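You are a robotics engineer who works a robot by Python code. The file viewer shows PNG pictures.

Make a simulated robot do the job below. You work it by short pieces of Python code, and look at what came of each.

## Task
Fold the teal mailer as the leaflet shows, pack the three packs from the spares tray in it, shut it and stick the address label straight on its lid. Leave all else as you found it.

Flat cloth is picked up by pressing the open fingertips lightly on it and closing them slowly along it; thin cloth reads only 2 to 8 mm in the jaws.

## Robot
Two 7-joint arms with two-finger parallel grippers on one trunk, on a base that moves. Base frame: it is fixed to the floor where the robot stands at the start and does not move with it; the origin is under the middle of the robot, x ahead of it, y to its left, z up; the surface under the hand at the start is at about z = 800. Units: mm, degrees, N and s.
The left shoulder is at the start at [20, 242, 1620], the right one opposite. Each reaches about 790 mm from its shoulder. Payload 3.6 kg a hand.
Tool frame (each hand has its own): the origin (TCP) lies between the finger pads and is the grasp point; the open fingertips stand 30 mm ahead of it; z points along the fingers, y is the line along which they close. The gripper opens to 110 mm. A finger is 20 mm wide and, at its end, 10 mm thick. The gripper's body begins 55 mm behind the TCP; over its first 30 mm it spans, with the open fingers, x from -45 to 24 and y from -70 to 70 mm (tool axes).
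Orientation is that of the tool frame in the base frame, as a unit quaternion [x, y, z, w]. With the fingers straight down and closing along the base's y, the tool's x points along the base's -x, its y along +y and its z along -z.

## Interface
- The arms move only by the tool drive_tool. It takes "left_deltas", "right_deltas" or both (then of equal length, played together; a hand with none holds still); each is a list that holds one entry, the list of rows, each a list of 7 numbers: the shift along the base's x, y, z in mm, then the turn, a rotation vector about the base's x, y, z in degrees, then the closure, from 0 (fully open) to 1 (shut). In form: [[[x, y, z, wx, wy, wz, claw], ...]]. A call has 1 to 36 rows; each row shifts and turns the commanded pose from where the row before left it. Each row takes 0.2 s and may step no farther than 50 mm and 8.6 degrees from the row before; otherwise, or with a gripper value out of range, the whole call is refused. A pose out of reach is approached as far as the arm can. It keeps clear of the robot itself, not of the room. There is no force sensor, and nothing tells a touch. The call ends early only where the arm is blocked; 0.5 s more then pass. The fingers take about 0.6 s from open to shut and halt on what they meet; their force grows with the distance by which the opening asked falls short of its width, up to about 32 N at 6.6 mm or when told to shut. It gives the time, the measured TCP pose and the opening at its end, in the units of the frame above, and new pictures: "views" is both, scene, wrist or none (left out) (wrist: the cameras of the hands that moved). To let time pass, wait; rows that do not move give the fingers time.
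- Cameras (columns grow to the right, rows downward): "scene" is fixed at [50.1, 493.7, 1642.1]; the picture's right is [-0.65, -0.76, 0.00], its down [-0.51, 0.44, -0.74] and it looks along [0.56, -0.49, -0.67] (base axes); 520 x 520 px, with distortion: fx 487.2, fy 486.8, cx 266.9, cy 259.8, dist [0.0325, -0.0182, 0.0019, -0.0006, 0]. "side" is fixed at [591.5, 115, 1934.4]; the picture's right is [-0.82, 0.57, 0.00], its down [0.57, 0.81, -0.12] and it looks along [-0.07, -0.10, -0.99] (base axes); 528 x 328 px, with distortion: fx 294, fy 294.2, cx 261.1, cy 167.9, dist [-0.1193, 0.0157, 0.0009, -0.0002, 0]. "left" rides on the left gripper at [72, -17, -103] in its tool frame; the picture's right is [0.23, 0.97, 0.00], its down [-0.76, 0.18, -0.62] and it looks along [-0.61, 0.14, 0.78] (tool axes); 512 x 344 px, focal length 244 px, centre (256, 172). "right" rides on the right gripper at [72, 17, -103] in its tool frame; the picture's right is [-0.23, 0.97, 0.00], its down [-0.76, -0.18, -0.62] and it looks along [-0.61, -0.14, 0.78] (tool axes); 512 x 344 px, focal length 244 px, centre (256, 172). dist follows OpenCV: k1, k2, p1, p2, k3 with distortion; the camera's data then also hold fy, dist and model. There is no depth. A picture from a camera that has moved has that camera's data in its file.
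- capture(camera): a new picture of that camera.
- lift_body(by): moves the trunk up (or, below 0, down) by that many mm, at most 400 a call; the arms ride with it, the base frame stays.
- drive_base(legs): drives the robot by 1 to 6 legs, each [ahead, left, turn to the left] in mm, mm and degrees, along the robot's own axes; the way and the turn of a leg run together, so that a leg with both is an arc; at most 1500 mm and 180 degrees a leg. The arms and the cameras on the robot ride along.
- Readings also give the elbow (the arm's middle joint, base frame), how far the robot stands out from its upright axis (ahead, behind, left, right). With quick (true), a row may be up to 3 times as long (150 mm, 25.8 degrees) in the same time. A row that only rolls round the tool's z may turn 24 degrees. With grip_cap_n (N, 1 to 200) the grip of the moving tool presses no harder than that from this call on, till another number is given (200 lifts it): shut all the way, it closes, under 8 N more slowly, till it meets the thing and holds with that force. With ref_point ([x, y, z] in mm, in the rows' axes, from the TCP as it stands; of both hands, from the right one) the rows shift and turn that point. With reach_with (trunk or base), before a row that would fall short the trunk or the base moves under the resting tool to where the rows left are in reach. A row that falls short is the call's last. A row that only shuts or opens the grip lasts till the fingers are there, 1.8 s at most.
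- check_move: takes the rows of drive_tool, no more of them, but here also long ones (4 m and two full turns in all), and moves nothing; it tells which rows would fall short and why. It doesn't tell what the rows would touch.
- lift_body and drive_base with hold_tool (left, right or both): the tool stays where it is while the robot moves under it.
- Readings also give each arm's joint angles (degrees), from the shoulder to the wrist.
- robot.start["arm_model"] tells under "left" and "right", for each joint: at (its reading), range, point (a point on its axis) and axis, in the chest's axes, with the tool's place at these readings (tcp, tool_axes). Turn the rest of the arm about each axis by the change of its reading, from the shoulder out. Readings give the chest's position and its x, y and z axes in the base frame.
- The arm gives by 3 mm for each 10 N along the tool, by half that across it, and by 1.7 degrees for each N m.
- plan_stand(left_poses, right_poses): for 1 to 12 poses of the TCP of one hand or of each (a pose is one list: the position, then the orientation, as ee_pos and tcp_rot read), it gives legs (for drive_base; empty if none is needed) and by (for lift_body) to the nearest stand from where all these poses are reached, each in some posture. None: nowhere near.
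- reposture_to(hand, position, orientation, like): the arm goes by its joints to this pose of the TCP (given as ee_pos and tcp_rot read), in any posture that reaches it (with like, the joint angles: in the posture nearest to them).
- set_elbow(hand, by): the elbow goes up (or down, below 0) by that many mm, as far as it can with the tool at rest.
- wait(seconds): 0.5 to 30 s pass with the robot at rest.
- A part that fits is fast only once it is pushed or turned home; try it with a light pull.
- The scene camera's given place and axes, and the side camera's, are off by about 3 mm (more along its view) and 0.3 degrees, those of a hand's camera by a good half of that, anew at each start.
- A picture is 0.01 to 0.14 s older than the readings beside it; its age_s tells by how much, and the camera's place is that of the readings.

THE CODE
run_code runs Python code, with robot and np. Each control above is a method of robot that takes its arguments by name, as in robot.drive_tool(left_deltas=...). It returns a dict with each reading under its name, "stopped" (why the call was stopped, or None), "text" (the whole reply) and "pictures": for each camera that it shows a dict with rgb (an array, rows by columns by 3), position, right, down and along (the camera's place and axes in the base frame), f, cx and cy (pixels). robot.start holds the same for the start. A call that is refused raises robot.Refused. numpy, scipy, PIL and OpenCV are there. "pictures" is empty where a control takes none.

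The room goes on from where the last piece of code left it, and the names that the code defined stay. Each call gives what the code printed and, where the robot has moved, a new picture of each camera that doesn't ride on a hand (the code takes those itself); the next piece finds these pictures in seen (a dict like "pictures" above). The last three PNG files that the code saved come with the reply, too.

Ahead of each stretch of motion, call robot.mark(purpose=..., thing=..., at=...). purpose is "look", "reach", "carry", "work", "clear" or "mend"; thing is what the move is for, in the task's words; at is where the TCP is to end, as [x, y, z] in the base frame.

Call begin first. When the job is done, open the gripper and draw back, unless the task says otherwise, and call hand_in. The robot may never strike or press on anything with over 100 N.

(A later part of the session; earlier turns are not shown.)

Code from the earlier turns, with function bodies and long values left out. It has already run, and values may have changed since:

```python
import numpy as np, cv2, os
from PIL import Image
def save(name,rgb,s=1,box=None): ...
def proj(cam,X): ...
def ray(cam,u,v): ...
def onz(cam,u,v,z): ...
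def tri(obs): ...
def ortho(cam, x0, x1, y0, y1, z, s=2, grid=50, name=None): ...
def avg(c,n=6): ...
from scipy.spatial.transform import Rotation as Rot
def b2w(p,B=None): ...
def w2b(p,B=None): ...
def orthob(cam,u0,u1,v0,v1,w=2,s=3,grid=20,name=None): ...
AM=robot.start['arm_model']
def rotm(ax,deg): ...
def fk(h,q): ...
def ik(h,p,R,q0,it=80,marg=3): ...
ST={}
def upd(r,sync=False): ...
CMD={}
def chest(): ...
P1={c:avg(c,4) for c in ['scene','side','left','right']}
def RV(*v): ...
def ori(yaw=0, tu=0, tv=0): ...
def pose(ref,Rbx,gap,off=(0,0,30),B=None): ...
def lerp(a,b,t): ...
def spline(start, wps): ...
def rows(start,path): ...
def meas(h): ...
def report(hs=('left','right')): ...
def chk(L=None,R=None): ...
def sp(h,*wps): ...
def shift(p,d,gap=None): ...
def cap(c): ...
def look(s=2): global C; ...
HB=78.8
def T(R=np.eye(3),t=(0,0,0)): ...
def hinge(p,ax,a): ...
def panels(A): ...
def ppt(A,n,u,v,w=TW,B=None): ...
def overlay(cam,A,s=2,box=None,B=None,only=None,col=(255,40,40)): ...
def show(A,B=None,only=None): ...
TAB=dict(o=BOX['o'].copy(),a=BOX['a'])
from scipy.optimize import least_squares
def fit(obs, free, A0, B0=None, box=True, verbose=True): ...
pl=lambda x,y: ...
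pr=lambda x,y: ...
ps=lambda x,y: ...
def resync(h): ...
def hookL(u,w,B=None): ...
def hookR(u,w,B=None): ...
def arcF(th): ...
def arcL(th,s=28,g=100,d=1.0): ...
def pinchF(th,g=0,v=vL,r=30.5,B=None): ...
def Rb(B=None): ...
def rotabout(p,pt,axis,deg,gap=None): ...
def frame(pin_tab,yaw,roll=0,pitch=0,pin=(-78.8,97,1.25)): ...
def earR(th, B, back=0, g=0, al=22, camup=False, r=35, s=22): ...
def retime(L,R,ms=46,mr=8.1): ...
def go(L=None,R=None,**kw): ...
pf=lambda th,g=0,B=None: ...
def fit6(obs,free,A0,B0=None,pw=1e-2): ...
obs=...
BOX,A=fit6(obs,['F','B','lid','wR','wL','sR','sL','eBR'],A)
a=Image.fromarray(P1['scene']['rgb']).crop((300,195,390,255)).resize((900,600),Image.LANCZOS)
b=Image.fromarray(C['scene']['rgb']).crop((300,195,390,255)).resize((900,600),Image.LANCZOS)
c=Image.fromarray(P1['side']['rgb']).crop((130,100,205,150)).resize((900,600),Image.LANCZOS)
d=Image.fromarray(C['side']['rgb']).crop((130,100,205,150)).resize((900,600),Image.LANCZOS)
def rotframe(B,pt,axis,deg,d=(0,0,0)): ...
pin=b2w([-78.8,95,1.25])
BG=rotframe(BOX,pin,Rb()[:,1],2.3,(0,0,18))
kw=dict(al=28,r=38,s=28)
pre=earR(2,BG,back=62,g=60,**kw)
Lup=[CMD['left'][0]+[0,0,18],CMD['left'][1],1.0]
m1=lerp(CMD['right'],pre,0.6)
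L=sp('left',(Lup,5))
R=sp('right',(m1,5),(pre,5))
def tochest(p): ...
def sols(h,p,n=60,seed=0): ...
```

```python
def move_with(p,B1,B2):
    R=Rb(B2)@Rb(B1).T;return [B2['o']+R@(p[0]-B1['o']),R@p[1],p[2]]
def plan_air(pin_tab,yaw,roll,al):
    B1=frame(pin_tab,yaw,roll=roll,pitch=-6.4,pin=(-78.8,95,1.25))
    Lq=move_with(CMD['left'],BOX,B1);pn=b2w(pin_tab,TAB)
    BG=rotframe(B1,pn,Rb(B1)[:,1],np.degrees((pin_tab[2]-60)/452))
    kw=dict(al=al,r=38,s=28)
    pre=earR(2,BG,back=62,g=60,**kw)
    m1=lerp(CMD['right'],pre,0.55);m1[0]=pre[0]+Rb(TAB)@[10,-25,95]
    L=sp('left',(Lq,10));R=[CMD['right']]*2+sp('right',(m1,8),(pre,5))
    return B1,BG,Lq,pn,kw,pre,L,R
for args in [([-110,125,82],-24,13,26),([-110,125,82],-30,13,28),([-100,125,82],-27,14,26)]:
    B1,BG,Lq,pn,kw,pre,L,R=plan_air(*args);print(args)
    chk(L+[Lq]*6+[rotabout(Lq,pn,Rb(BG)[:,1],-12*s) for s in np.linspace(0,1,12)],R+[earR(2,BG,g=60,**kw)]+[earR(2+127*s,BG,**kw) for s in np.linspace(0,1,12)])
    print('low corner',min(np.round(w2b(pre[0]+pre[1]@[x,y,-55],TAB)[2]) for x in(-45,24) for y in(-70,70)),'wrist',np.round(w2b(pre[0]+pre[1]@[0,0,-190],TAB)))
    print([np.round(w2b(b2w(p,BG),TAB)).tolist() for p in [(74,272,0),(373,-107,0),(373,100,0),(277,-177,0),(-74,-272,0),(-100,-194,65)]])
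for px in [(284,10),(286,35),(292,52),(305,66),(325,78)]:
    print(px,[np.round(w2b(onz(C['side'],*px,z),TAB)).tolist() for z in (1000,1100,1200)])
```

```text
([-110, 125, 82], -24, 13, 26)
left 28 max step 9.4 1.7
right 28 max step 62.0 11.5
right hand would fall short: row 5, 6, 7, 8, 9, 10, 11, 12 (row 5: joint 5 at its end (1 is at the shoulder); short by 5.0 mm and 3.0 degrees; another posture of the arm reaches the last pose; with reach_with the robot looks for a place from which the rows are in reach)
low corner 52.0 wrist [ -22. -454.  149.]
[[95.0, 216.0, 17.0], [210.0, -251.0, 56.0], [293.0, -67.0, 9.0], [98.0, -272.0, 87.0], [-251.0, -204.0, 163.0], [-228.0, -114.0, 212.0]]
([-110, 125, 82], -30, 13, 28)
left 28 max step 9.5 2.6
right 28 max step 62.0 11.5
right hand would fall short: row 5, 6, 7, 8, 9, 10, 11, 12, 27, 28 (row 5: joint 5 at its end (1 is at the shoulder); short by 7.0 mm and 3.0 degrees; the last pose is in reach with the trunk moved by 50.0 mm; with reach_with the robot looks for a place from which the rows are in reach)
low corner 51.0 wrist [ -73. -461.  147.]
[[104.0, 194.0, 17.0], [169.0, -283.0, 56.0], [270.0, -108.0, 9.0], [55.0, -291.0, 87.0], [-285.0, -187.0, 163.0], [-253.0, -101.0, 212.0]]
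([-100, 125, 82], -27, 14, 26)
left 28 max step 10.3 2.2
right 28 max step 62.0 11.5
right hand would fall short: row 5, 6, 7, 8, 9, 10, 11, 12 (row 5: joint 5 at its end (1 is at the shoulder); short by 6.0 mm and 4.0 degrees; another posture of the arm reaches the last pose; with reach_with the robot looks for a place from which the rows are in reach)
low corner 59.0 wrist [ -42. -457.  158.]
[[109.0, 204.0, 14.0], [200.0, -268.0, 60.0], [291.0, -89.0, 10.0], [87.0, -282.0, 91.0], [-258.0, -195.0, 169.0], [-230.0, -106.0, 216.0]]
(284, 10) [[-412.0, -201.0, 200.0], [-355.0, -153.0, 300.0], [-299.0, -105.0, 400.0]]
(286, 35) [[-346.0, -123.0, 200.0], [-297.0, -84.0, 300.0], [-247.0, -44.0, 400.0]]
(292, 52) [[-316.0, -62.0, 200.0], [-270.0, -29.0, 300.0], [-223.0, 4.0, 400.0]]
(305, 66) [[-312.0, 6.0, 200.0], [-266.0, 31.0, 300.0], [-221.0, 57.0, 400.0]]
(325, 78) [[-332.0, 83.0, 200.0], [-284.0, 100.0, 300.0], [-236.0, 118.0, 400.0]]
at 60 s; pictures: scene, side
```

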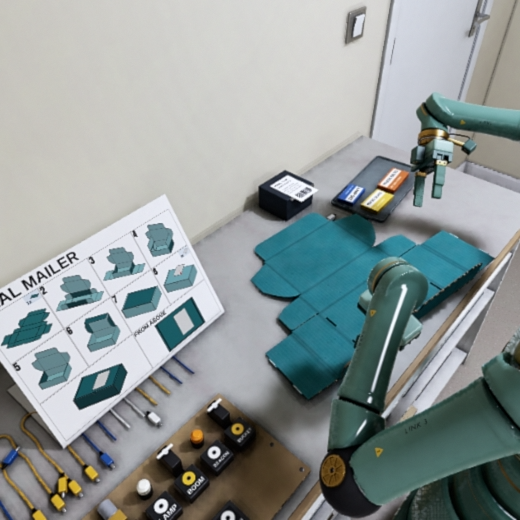

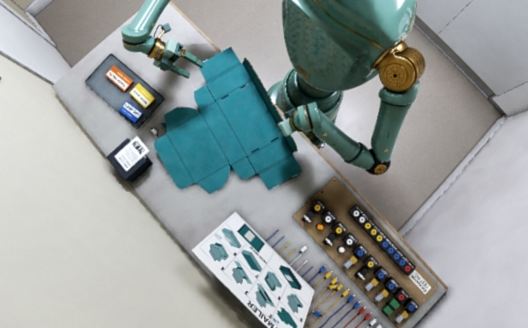

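```python
B1,BG,Lq,pn,kw,pre,L,R=plan_air([-105,125,82],-25,13,26)
s=sols('right',CMD['right']);print(np.round(s[::max(1,len(s)//8)]))
s=sols('right',pre);print(np.round(s[::max(1,len(s)//8)]))
import itertools
def okpath(h,p):
    return robot.check_move(**{h+'_deltas':[rows(CMD[h],p)]})['text']
for f,d in itertools.product([0.3,0.55,0.8],[(10,-10,70),(0,0,70),(-20,0,75)]):
    m1=lerp(CMD['right'],pre,f);m1[0]=pre[0]+Rb(TAB)@d
    print(f,d,okpath('right',sp('right',(m1,8),(pre,6)))[:110])
print(w2b(CMD['right'][0],TAB),w2b(pre[0],TAB))
```

```text
[[  60.   47.  -42.   80.  163. -135.   36. -223. -456.  285.]
 [  60.   47.  -43.   80.  163. -135.   36. -223. -456.  286.]
 [  64.   49.  -51.   80.  163. -128.   30. -223. -465.  303.]
 [  65.   50.  -53.   80.  163. -126.   28. -223. -467.  307.]
 [  65.   50.  -53.   80.  163. -126.   28. -223. -467.  308.]
 [  65.   50.  -53.   80.  163. -126.   28. -223. -467.  308.]
 [ 105.  -18.  116.   80.  -28. -163.  -32. -112. -169.  434.]
 [ 105.  -18.  116.   80.    6.  163.    1. -112. -169.  434.]
 [ 121.   -5.  146.   80.   16.  120.   43. -120. -234.  510.]]
[[  25.   23.   10.   74.  153. -137.   68. -303. -369.  145.]
 [  25.   39.  -13.   74.  158. -111.   46. -314. -433.  182.]
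 [  26.   40.  -15.   74.  159. -110.   45. -314. -438.  186.]
 [  27.   43.  -20.   74.  162. -106.   40. -313. -449.  197.]
 [  28.   45.  -23.   74.  163. -104.   39. -312. -453.  202.]
 [  28.   45.  -23.   74.  163. -104.   39. -312. -454.  202.]
 [  28.   45.  -23.   74.  163. -104.   39. -312. -454.  202.]
 [  86.   56. -127.   74. -142.  -86.   -8. -230. -487.  354.]
 [  95.   50. -145.   74.   -1.   90.  112. -206. -472.  377.]]
0.3 (10, -10, 70) right hand would fall short: row 5, 6, 7, 8, 9 (row 5: joint 5 at its end (1 is at the shoulder); short by 4.0
0.3 (0, 0, 70) every row is in reach
0.3 (-20, 0, 75) every row is in reach
0.55 (10, -10, 70) right hand would fall short: row 6 (row 6: joint 5 at its end (1 is at the shoulder); short by 3.0 mm and 5.0 
0.55 (0, 0, 70) every row is in reach
0.55 (-20, 0, 75) right hand would fall short: row 4, 6 (row 4: joint 5 at its end (1 is at the shoulder); short by 6.0 mm and 4
0.8 (10, -10, 70) right hand would fall short: row 3, 4, 6 (row 3: joint 5 at its end (1 is at the shoulder); short by 3.0 mm an
0.8 (0, 0, 70) right hand would fall short: row 3, 4 (row 3: joint 5 at its end (1 is at the shoulder); short by 2.0 mm and 6
0.8 (-20, 0, 75) right hand would fall short: row 3, 5 (row 3: joint 5 at its end (1 is at the shoulder); short by 5.0 mm and 6
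[ -20. -260.  210.] [ -30.7161596  -267.71379757  121.03410846]
at 60 s; pictures: scene, side
```

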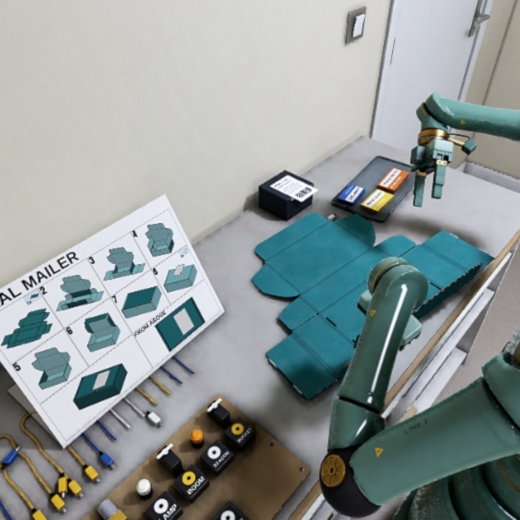

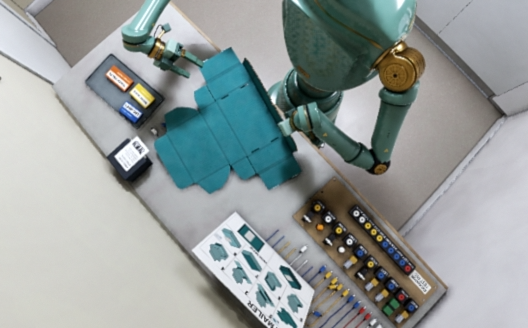

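```python
m1=lerp(CMD['right'],pre,0.3);m1[0]=pre[0]+Rb(TAB)@[-3,0,72]
robot.mark(purpose='reach',thing='back wall of the teal mailer, by its right ear',at=[float(x) for x in earR(2,BG,**kw)[0]])
go(L,[CMD['right']]*2+sp('right',(m1,8)))
BOX=BG;A['F']=72
look();show(A)
```

```text
left tip [-77.  134.4  93.6] err [ 0.7  2.2 -1.7] rot [ 0.2 -0.2  0.2] gap 2.7 / 0.0 q [  41.   42.  -39.  130.  111. -122.   -7.] elb [-304.  373.  200.]
right tip [  70.7 -227.4   96.9] err [-1.5 -0.6 -2.9] rot [-0.2 -0.1 -0.2] gap 72.7 / 72.0 q [  47.   48.  -31.   82.  164. -129.   42.] elb [ -90. -500.  110.]
at 63 s; pictures: scene, side, a.png, b.png, c.png
```

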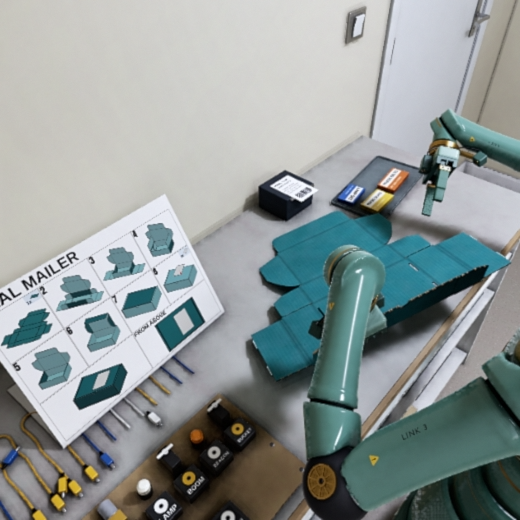

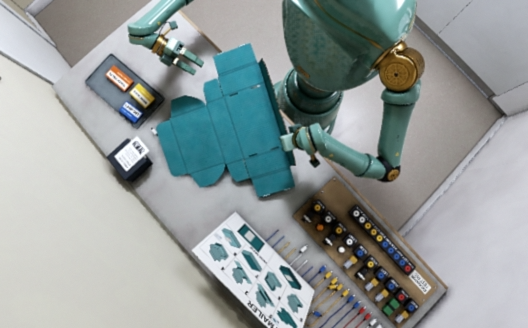

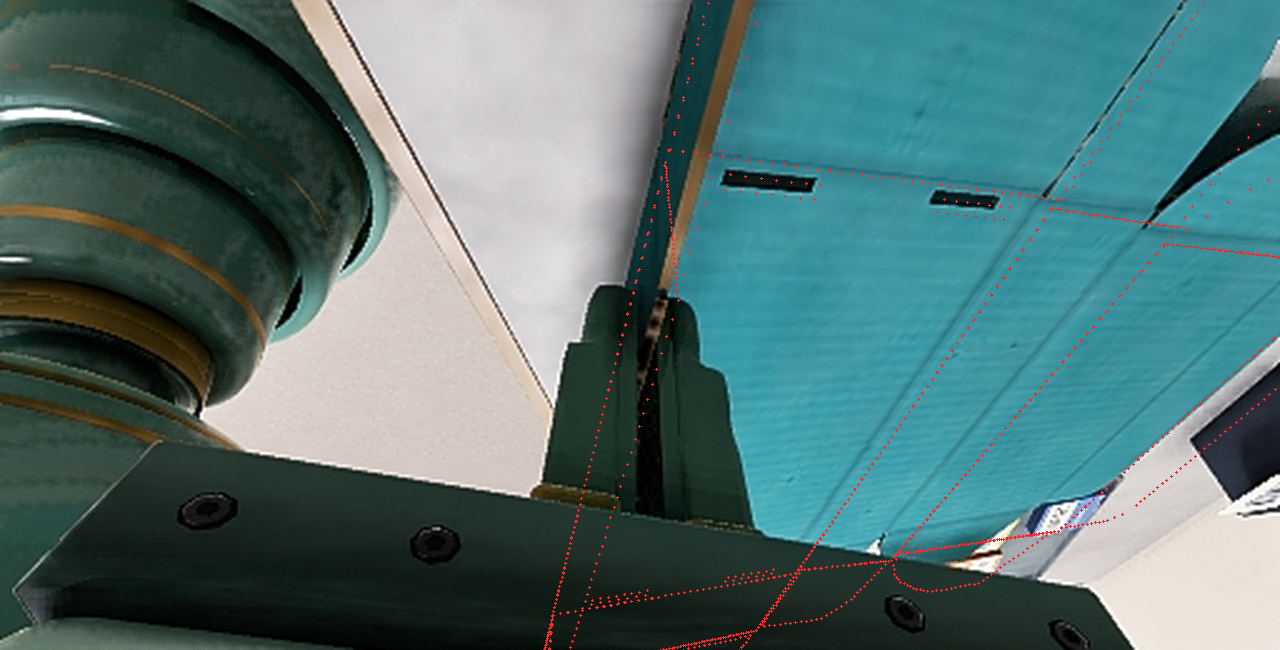

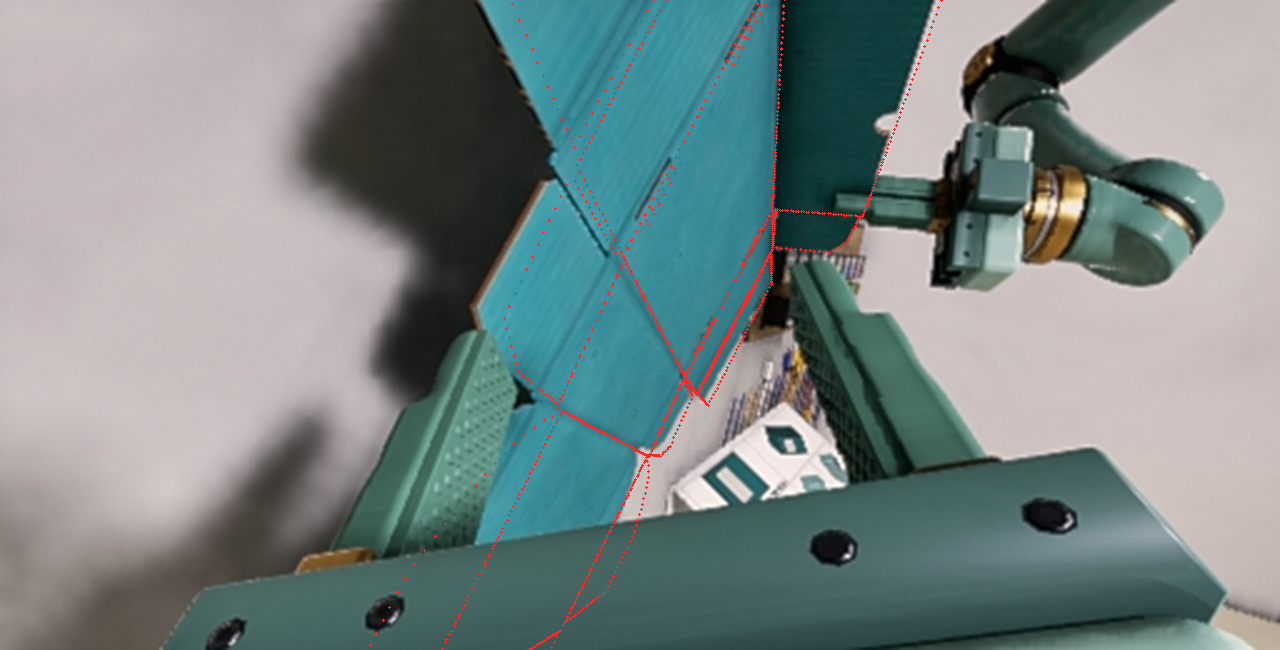

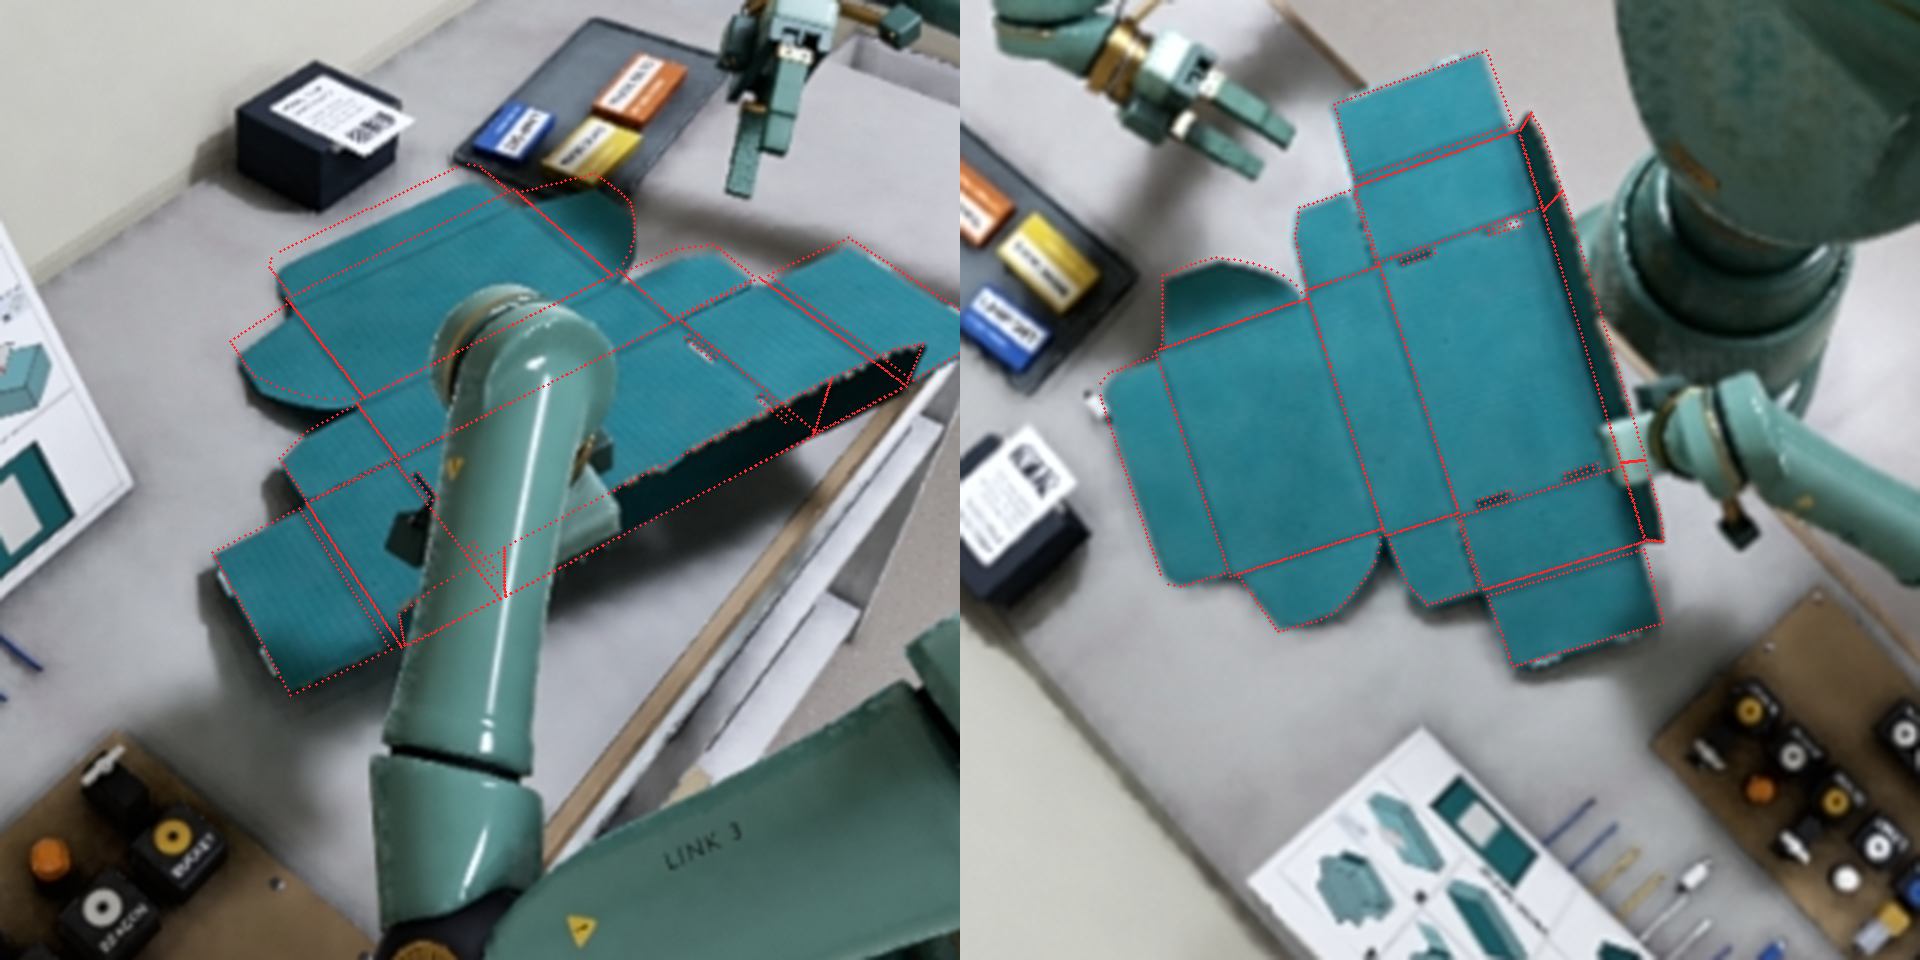

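```python
obs=[(*pl(722,183),'base',-58,113.5),(*pl(812,192),'base',-26,113.5),(*pl(931,203),'base',26,113.5),(*pl(994,209),'base',58,113.5),(*pl(1143,228),'B',151.3,112),
(*pr(669,160),'base',26,-115.7),(*pr(637,218),'base',58,-115.7),(*pr(552,162),'sR',78.5,-195),(*pr(478,308),'eBR',133.5,-193.5),(*pr(547,182),'eBR',85,-193.5),(*pr(608,256),'eBR',81,-119.3),(*pr(895,113),'F',-151.3,-10.5,1.25),(*pr(533,404),'lid',152,-114),
(*ps(215,556),'iL',73.5,272.3),(*ps(288,691),'iL',-73.5,272.3),(*ps(849,246),'iR',73.5,-272.3),(*ps(238,358),'wL',277,176),(*ps(590,188),'wR',277,-176),(*ps(362,409),'lid',153,112),(*ps(281,464),'eBL',133.5,193.5),
(*ps(1163,277),'wR',277,-176),(*ps(1280,633),'wL',277,176),(*ps(1485,52),'iR',-73.5,-272.3),(*ps(1333,103),'iR',73.5,-272.3),(*ps(1515,668),'iL',73.5,272.3)]
A.update(wR=0,wL=0,sR=0,sL=0,eBR=0)
BOX,A=fit6(obs,['F','B','lid'],A)
for n,u,v in [('eBR',117,-147),('eBR',133,-193),('wR',277,-176),('tuck',373,90),('tuck',373,-90),('iL',73,272),('iR',73,-272)]:
    print(n,u,v,np.round(w2b(ppt(A,n,u,v),TAB)))
report();show(A)
```

```text
o [-74.9   4.9  85. ] yaw,roll,pitch [-25.   12.5 -11. ] {'F': 69.3, 'B': 0.4, 'lid': 2.7} res [[1.7, 1.1], [1.0, 0.9], [1.3, 1.0], [1.4, 0.9], [0.8, 0.4], [-0.1, -0.2], [-1.3, 1.0], [1.0, -0.4], [-1.2, 0.2], [-0.0, -0.5], [-0.3, 2.2], [-0.1, -0.0], [0.5, -1.2], [-0.5, 3.2], [1.7, 5.0], [-1.8, -0.1], [-3.1, -0.2], [4.4, -1.8], [2.1, -1.8], [-0.1, 1.7], [3.7, 1.0], [2.8, -3.8], [0.4, 0.5], [2.0, 4.1], [-2.1, -2.9]]
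eBR 117 -147 [ -33. -178.   97.]
eBR 133 -193 [ -38. -226.  104.]
wR 277 -176 [  96. -275.   80.]
tuck 373 90 [291. -83.   9.]
tuck 373 -90 [ 216. -242.   48.]
iL 73 272 [101. 213.  14.]
iR 73 -272 [-123. -269.  132.]
left tip [-97.3  95.   46.4] err [ 0.5  2.4 -1.5] rot [ 0.2 -0.1  0.2] gap 2.7 / 0.0 q [  41.   42.  -39.  130.  111. -122.   -7.] elb [-380.  278.  125.]
right tip [ 121.6 -228.1   66.4] err [-1.  -0.9 -3. ] rot [-0.2 -0.2 -0.3] gap 72.7 / 72.0 q [  47.   48.  -31.   82.  164. -129.   42.] elb [  21. -529.   59.]
at 63 s; pictures: a.png, b.png, c.png
```

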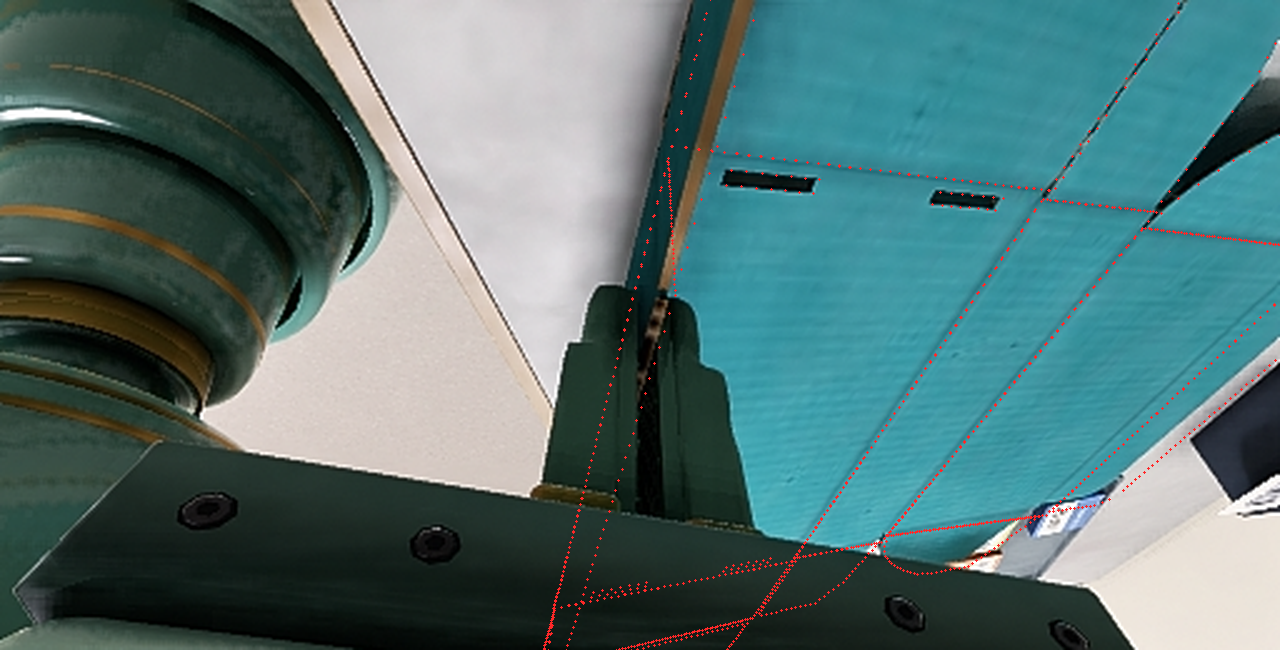

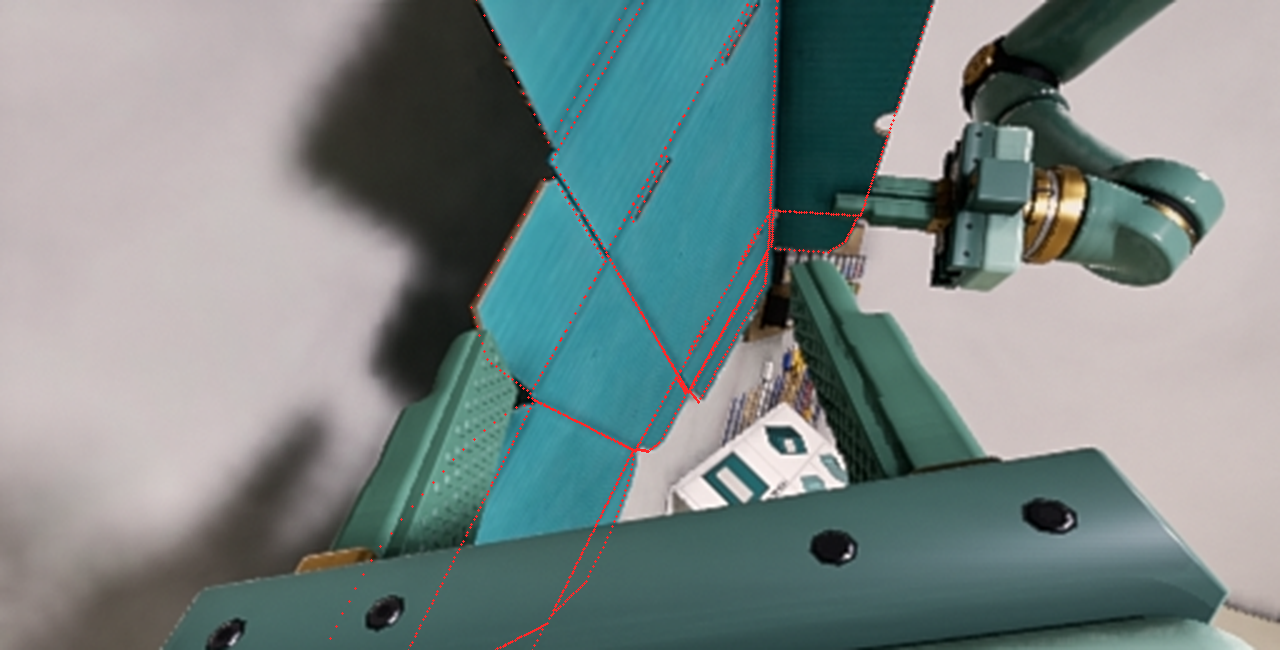

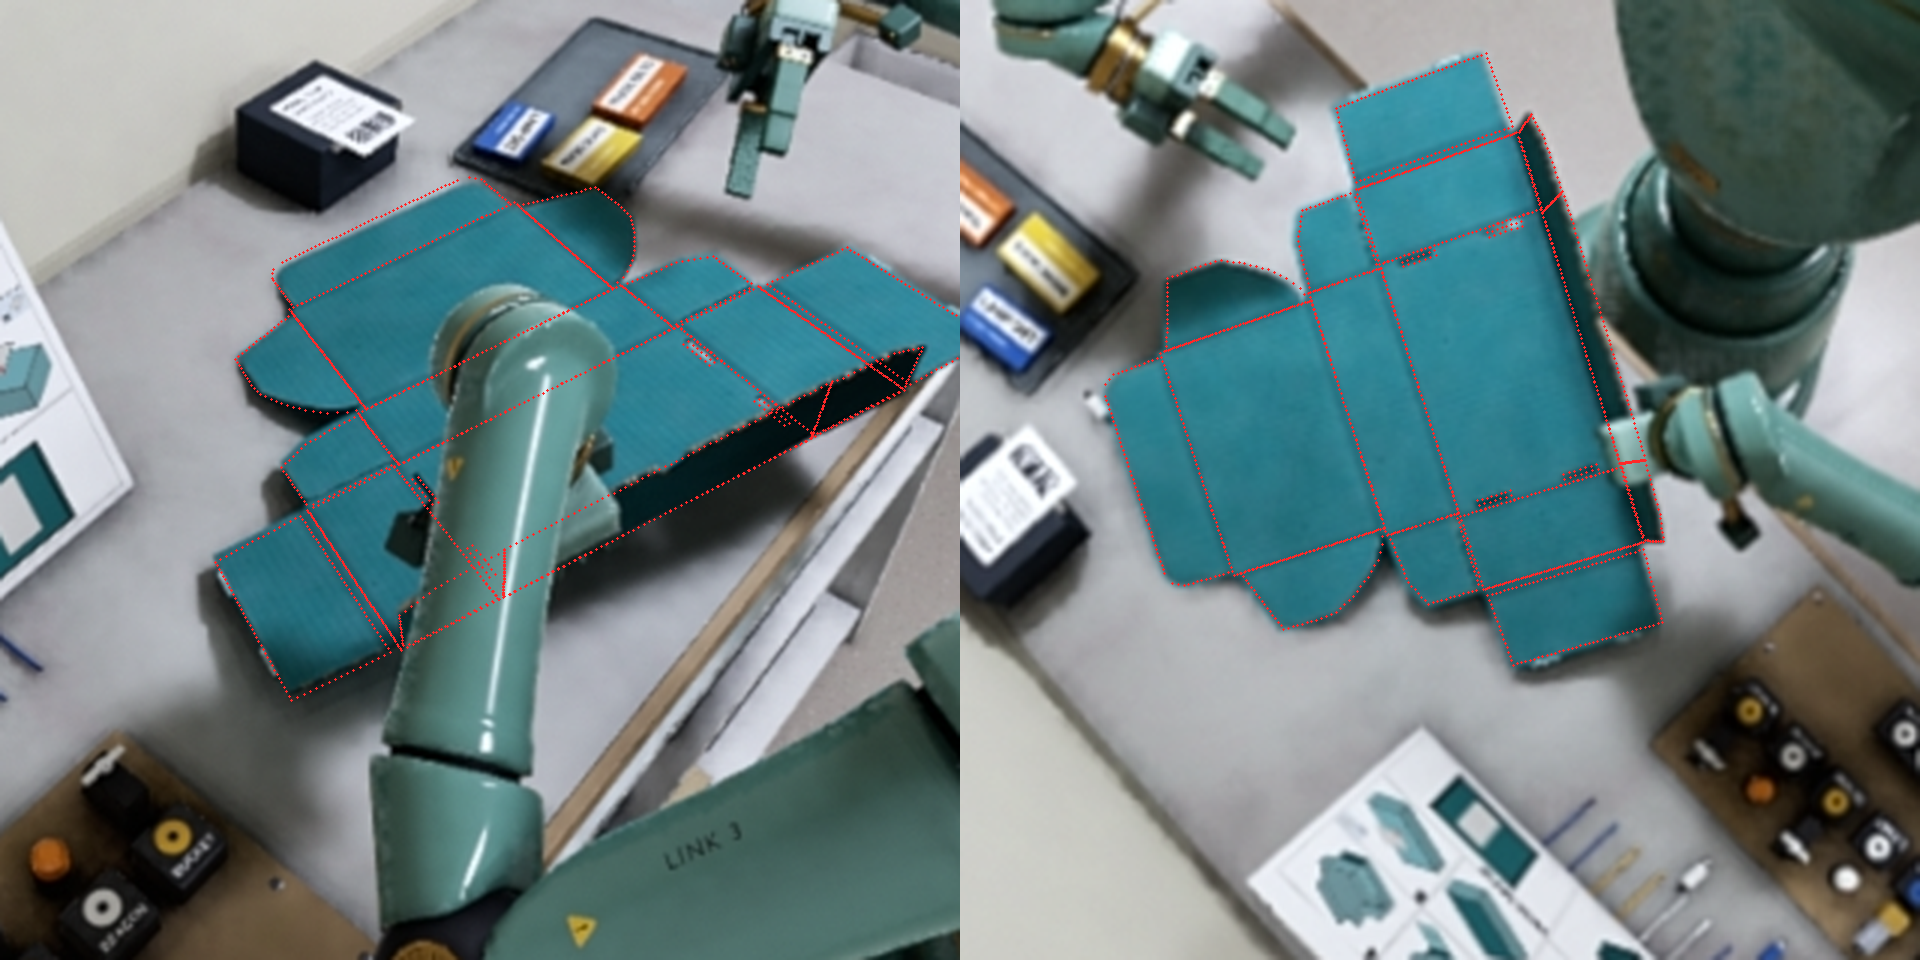

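```python
ocR=np.array([1,1,2.])
eR=lambda th,**k:shift(earR(th,BOX,**{**kw,**k}),ocR)
R=sp('right',(eR(0.5,back=60,g=60),6),(eR(0.5,g=24),5))
chk(R=R+[eR(x) for x in np.linspace(0,130,14)])
go(R=R)
look();show(A)
```

```text
right 25 max step 19.9 10.5
every row is in reach
right tip [ 117.  -149.9    2.6] err [-0.7 -3.5 -0.9] rot [-0.2  0.1  0.3] gap 23.8 / 24.0 q [  24.   36.  -18.   78.  153. -100.   43.] elb [ -36. -488.  -32.]
at 67 s; pictures: scene, side, a.png, b.png, c.png
```

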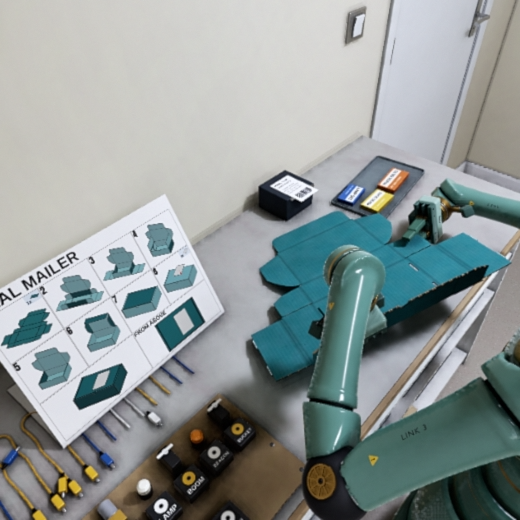

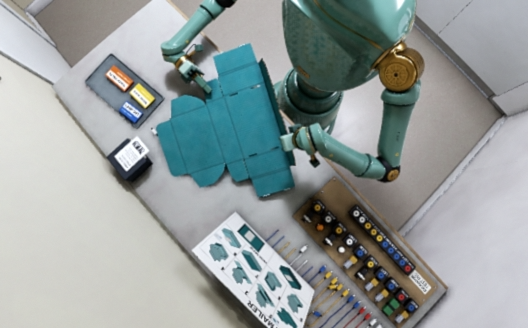

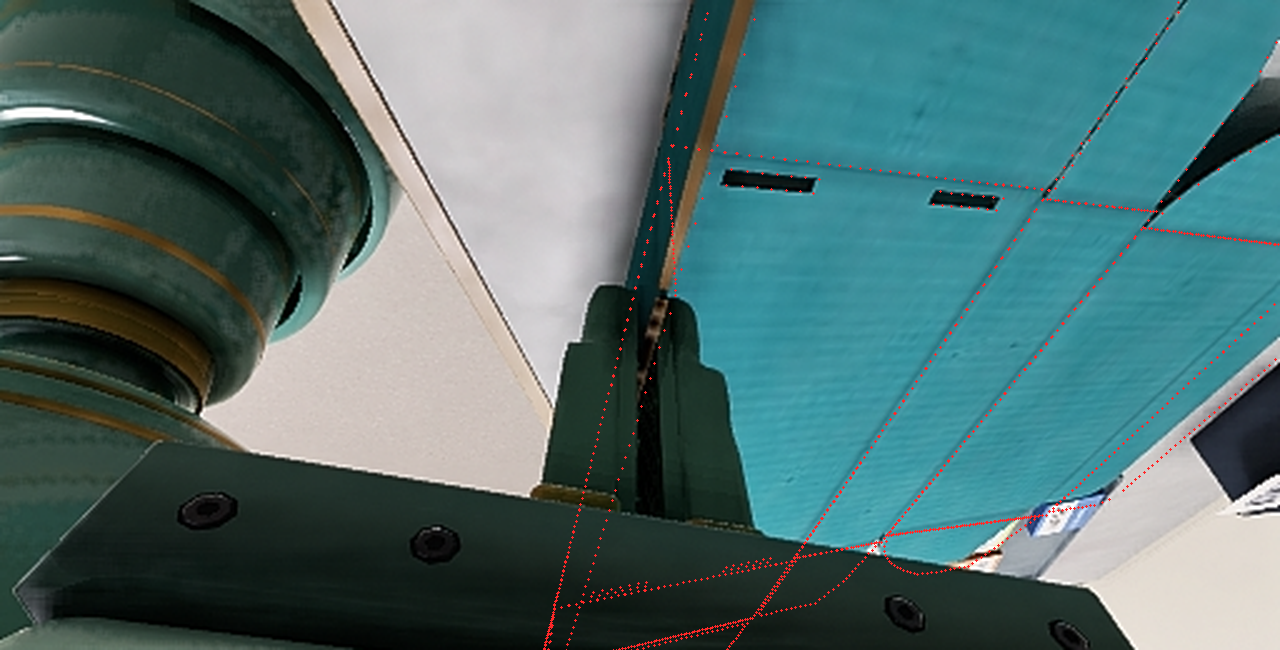

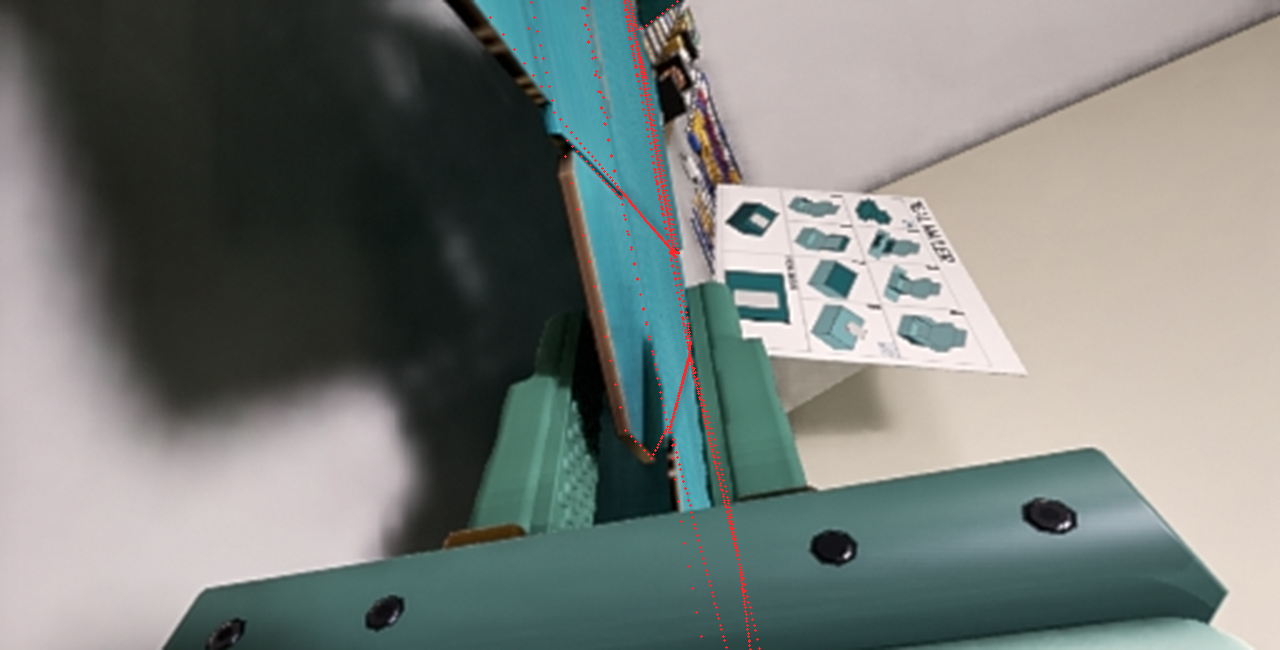

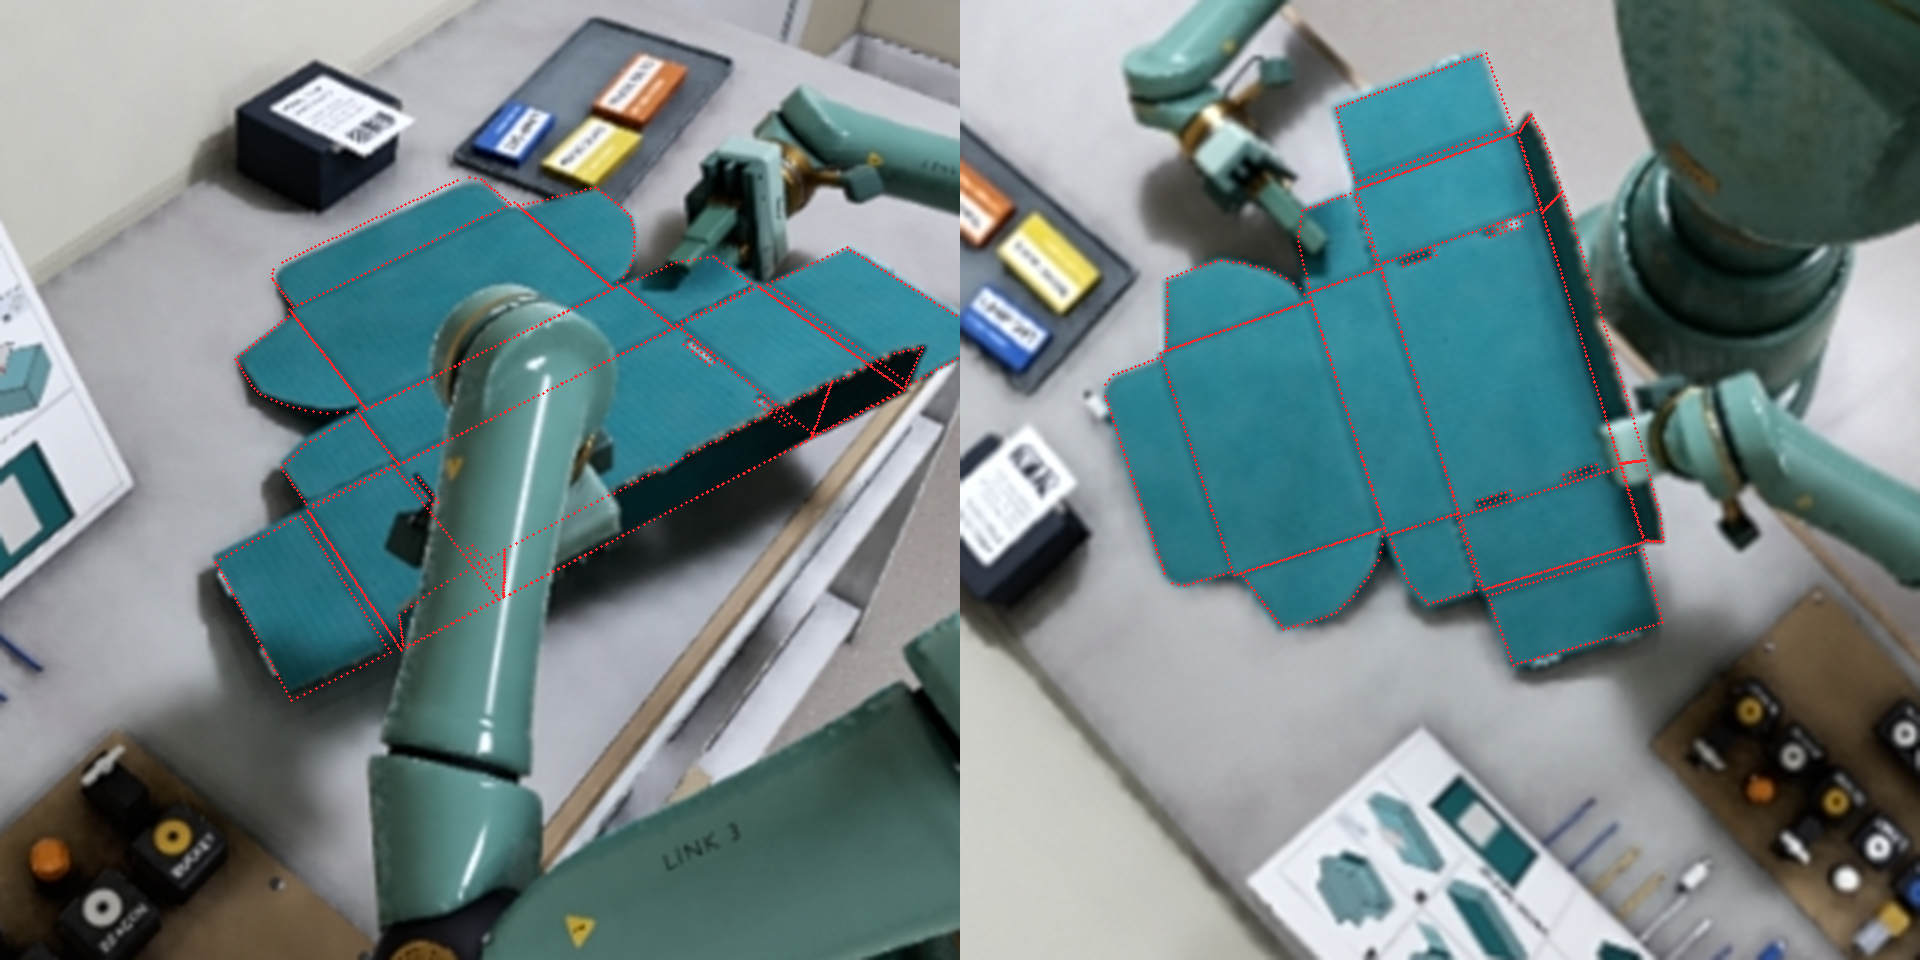

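```python
R0g=shift(CMD['right'],[0,0,-0.8],0)
go(R=[R0g,R0g])
hb=b2w([HB,-120,1.25])+Rb()@[0.5,0,0.5];vax=Rb()[:,1].copy();BAIR=dict(BOX)
L0=list(CMD['left']);hf=b2w([-HB,95,1.25])
robot.mark(purpose='work',thing='back wall of the teal mailer',at=[float(x) for x in rotabout(R0g,hb,vax,-128)[0]])
angs=[3,9,16,24,32,40,48,56,64,71,75]
go([rotabout(L0,hf,vax,-5*a/75) for a in angs],[rotabout(R0g,hb,vax,-a) for a in angs])
A['B']=75;A['F']=64;A['lid']=0
look();show(A)
```

```text
right tip [ 117.  -150.3    2.1] err [-0.7 -4.  -0.6] rot [-0.3  0.2  0.2] gap 2.2 / 0.0 q [  24.   36.  -18.   78.  153. -100.   43.] elb [ -36. -488.  -37.]
left tip [-103.1   93.9   43.9] err [-1.2  1.5 -2.1] rot [-0.3  0.2 -0. ] gap 2.7 / 0.0 q [  34.   42.  -34.  134.  105. -120.  -10.] elb [-393.  270.  106.]
right tip [  85.6 -150.6   40.7] err [-2.9 -4.4  1.3] rot [ 0.3  0.3 -0.7] gap 2.1 / 0.0 q [  17.   34.   -5.  116.  114. -100.   13.] elb [ -61. -494.  -52.]
at 70 s; pictures: scene, side, a.png, b.png, c.png
```

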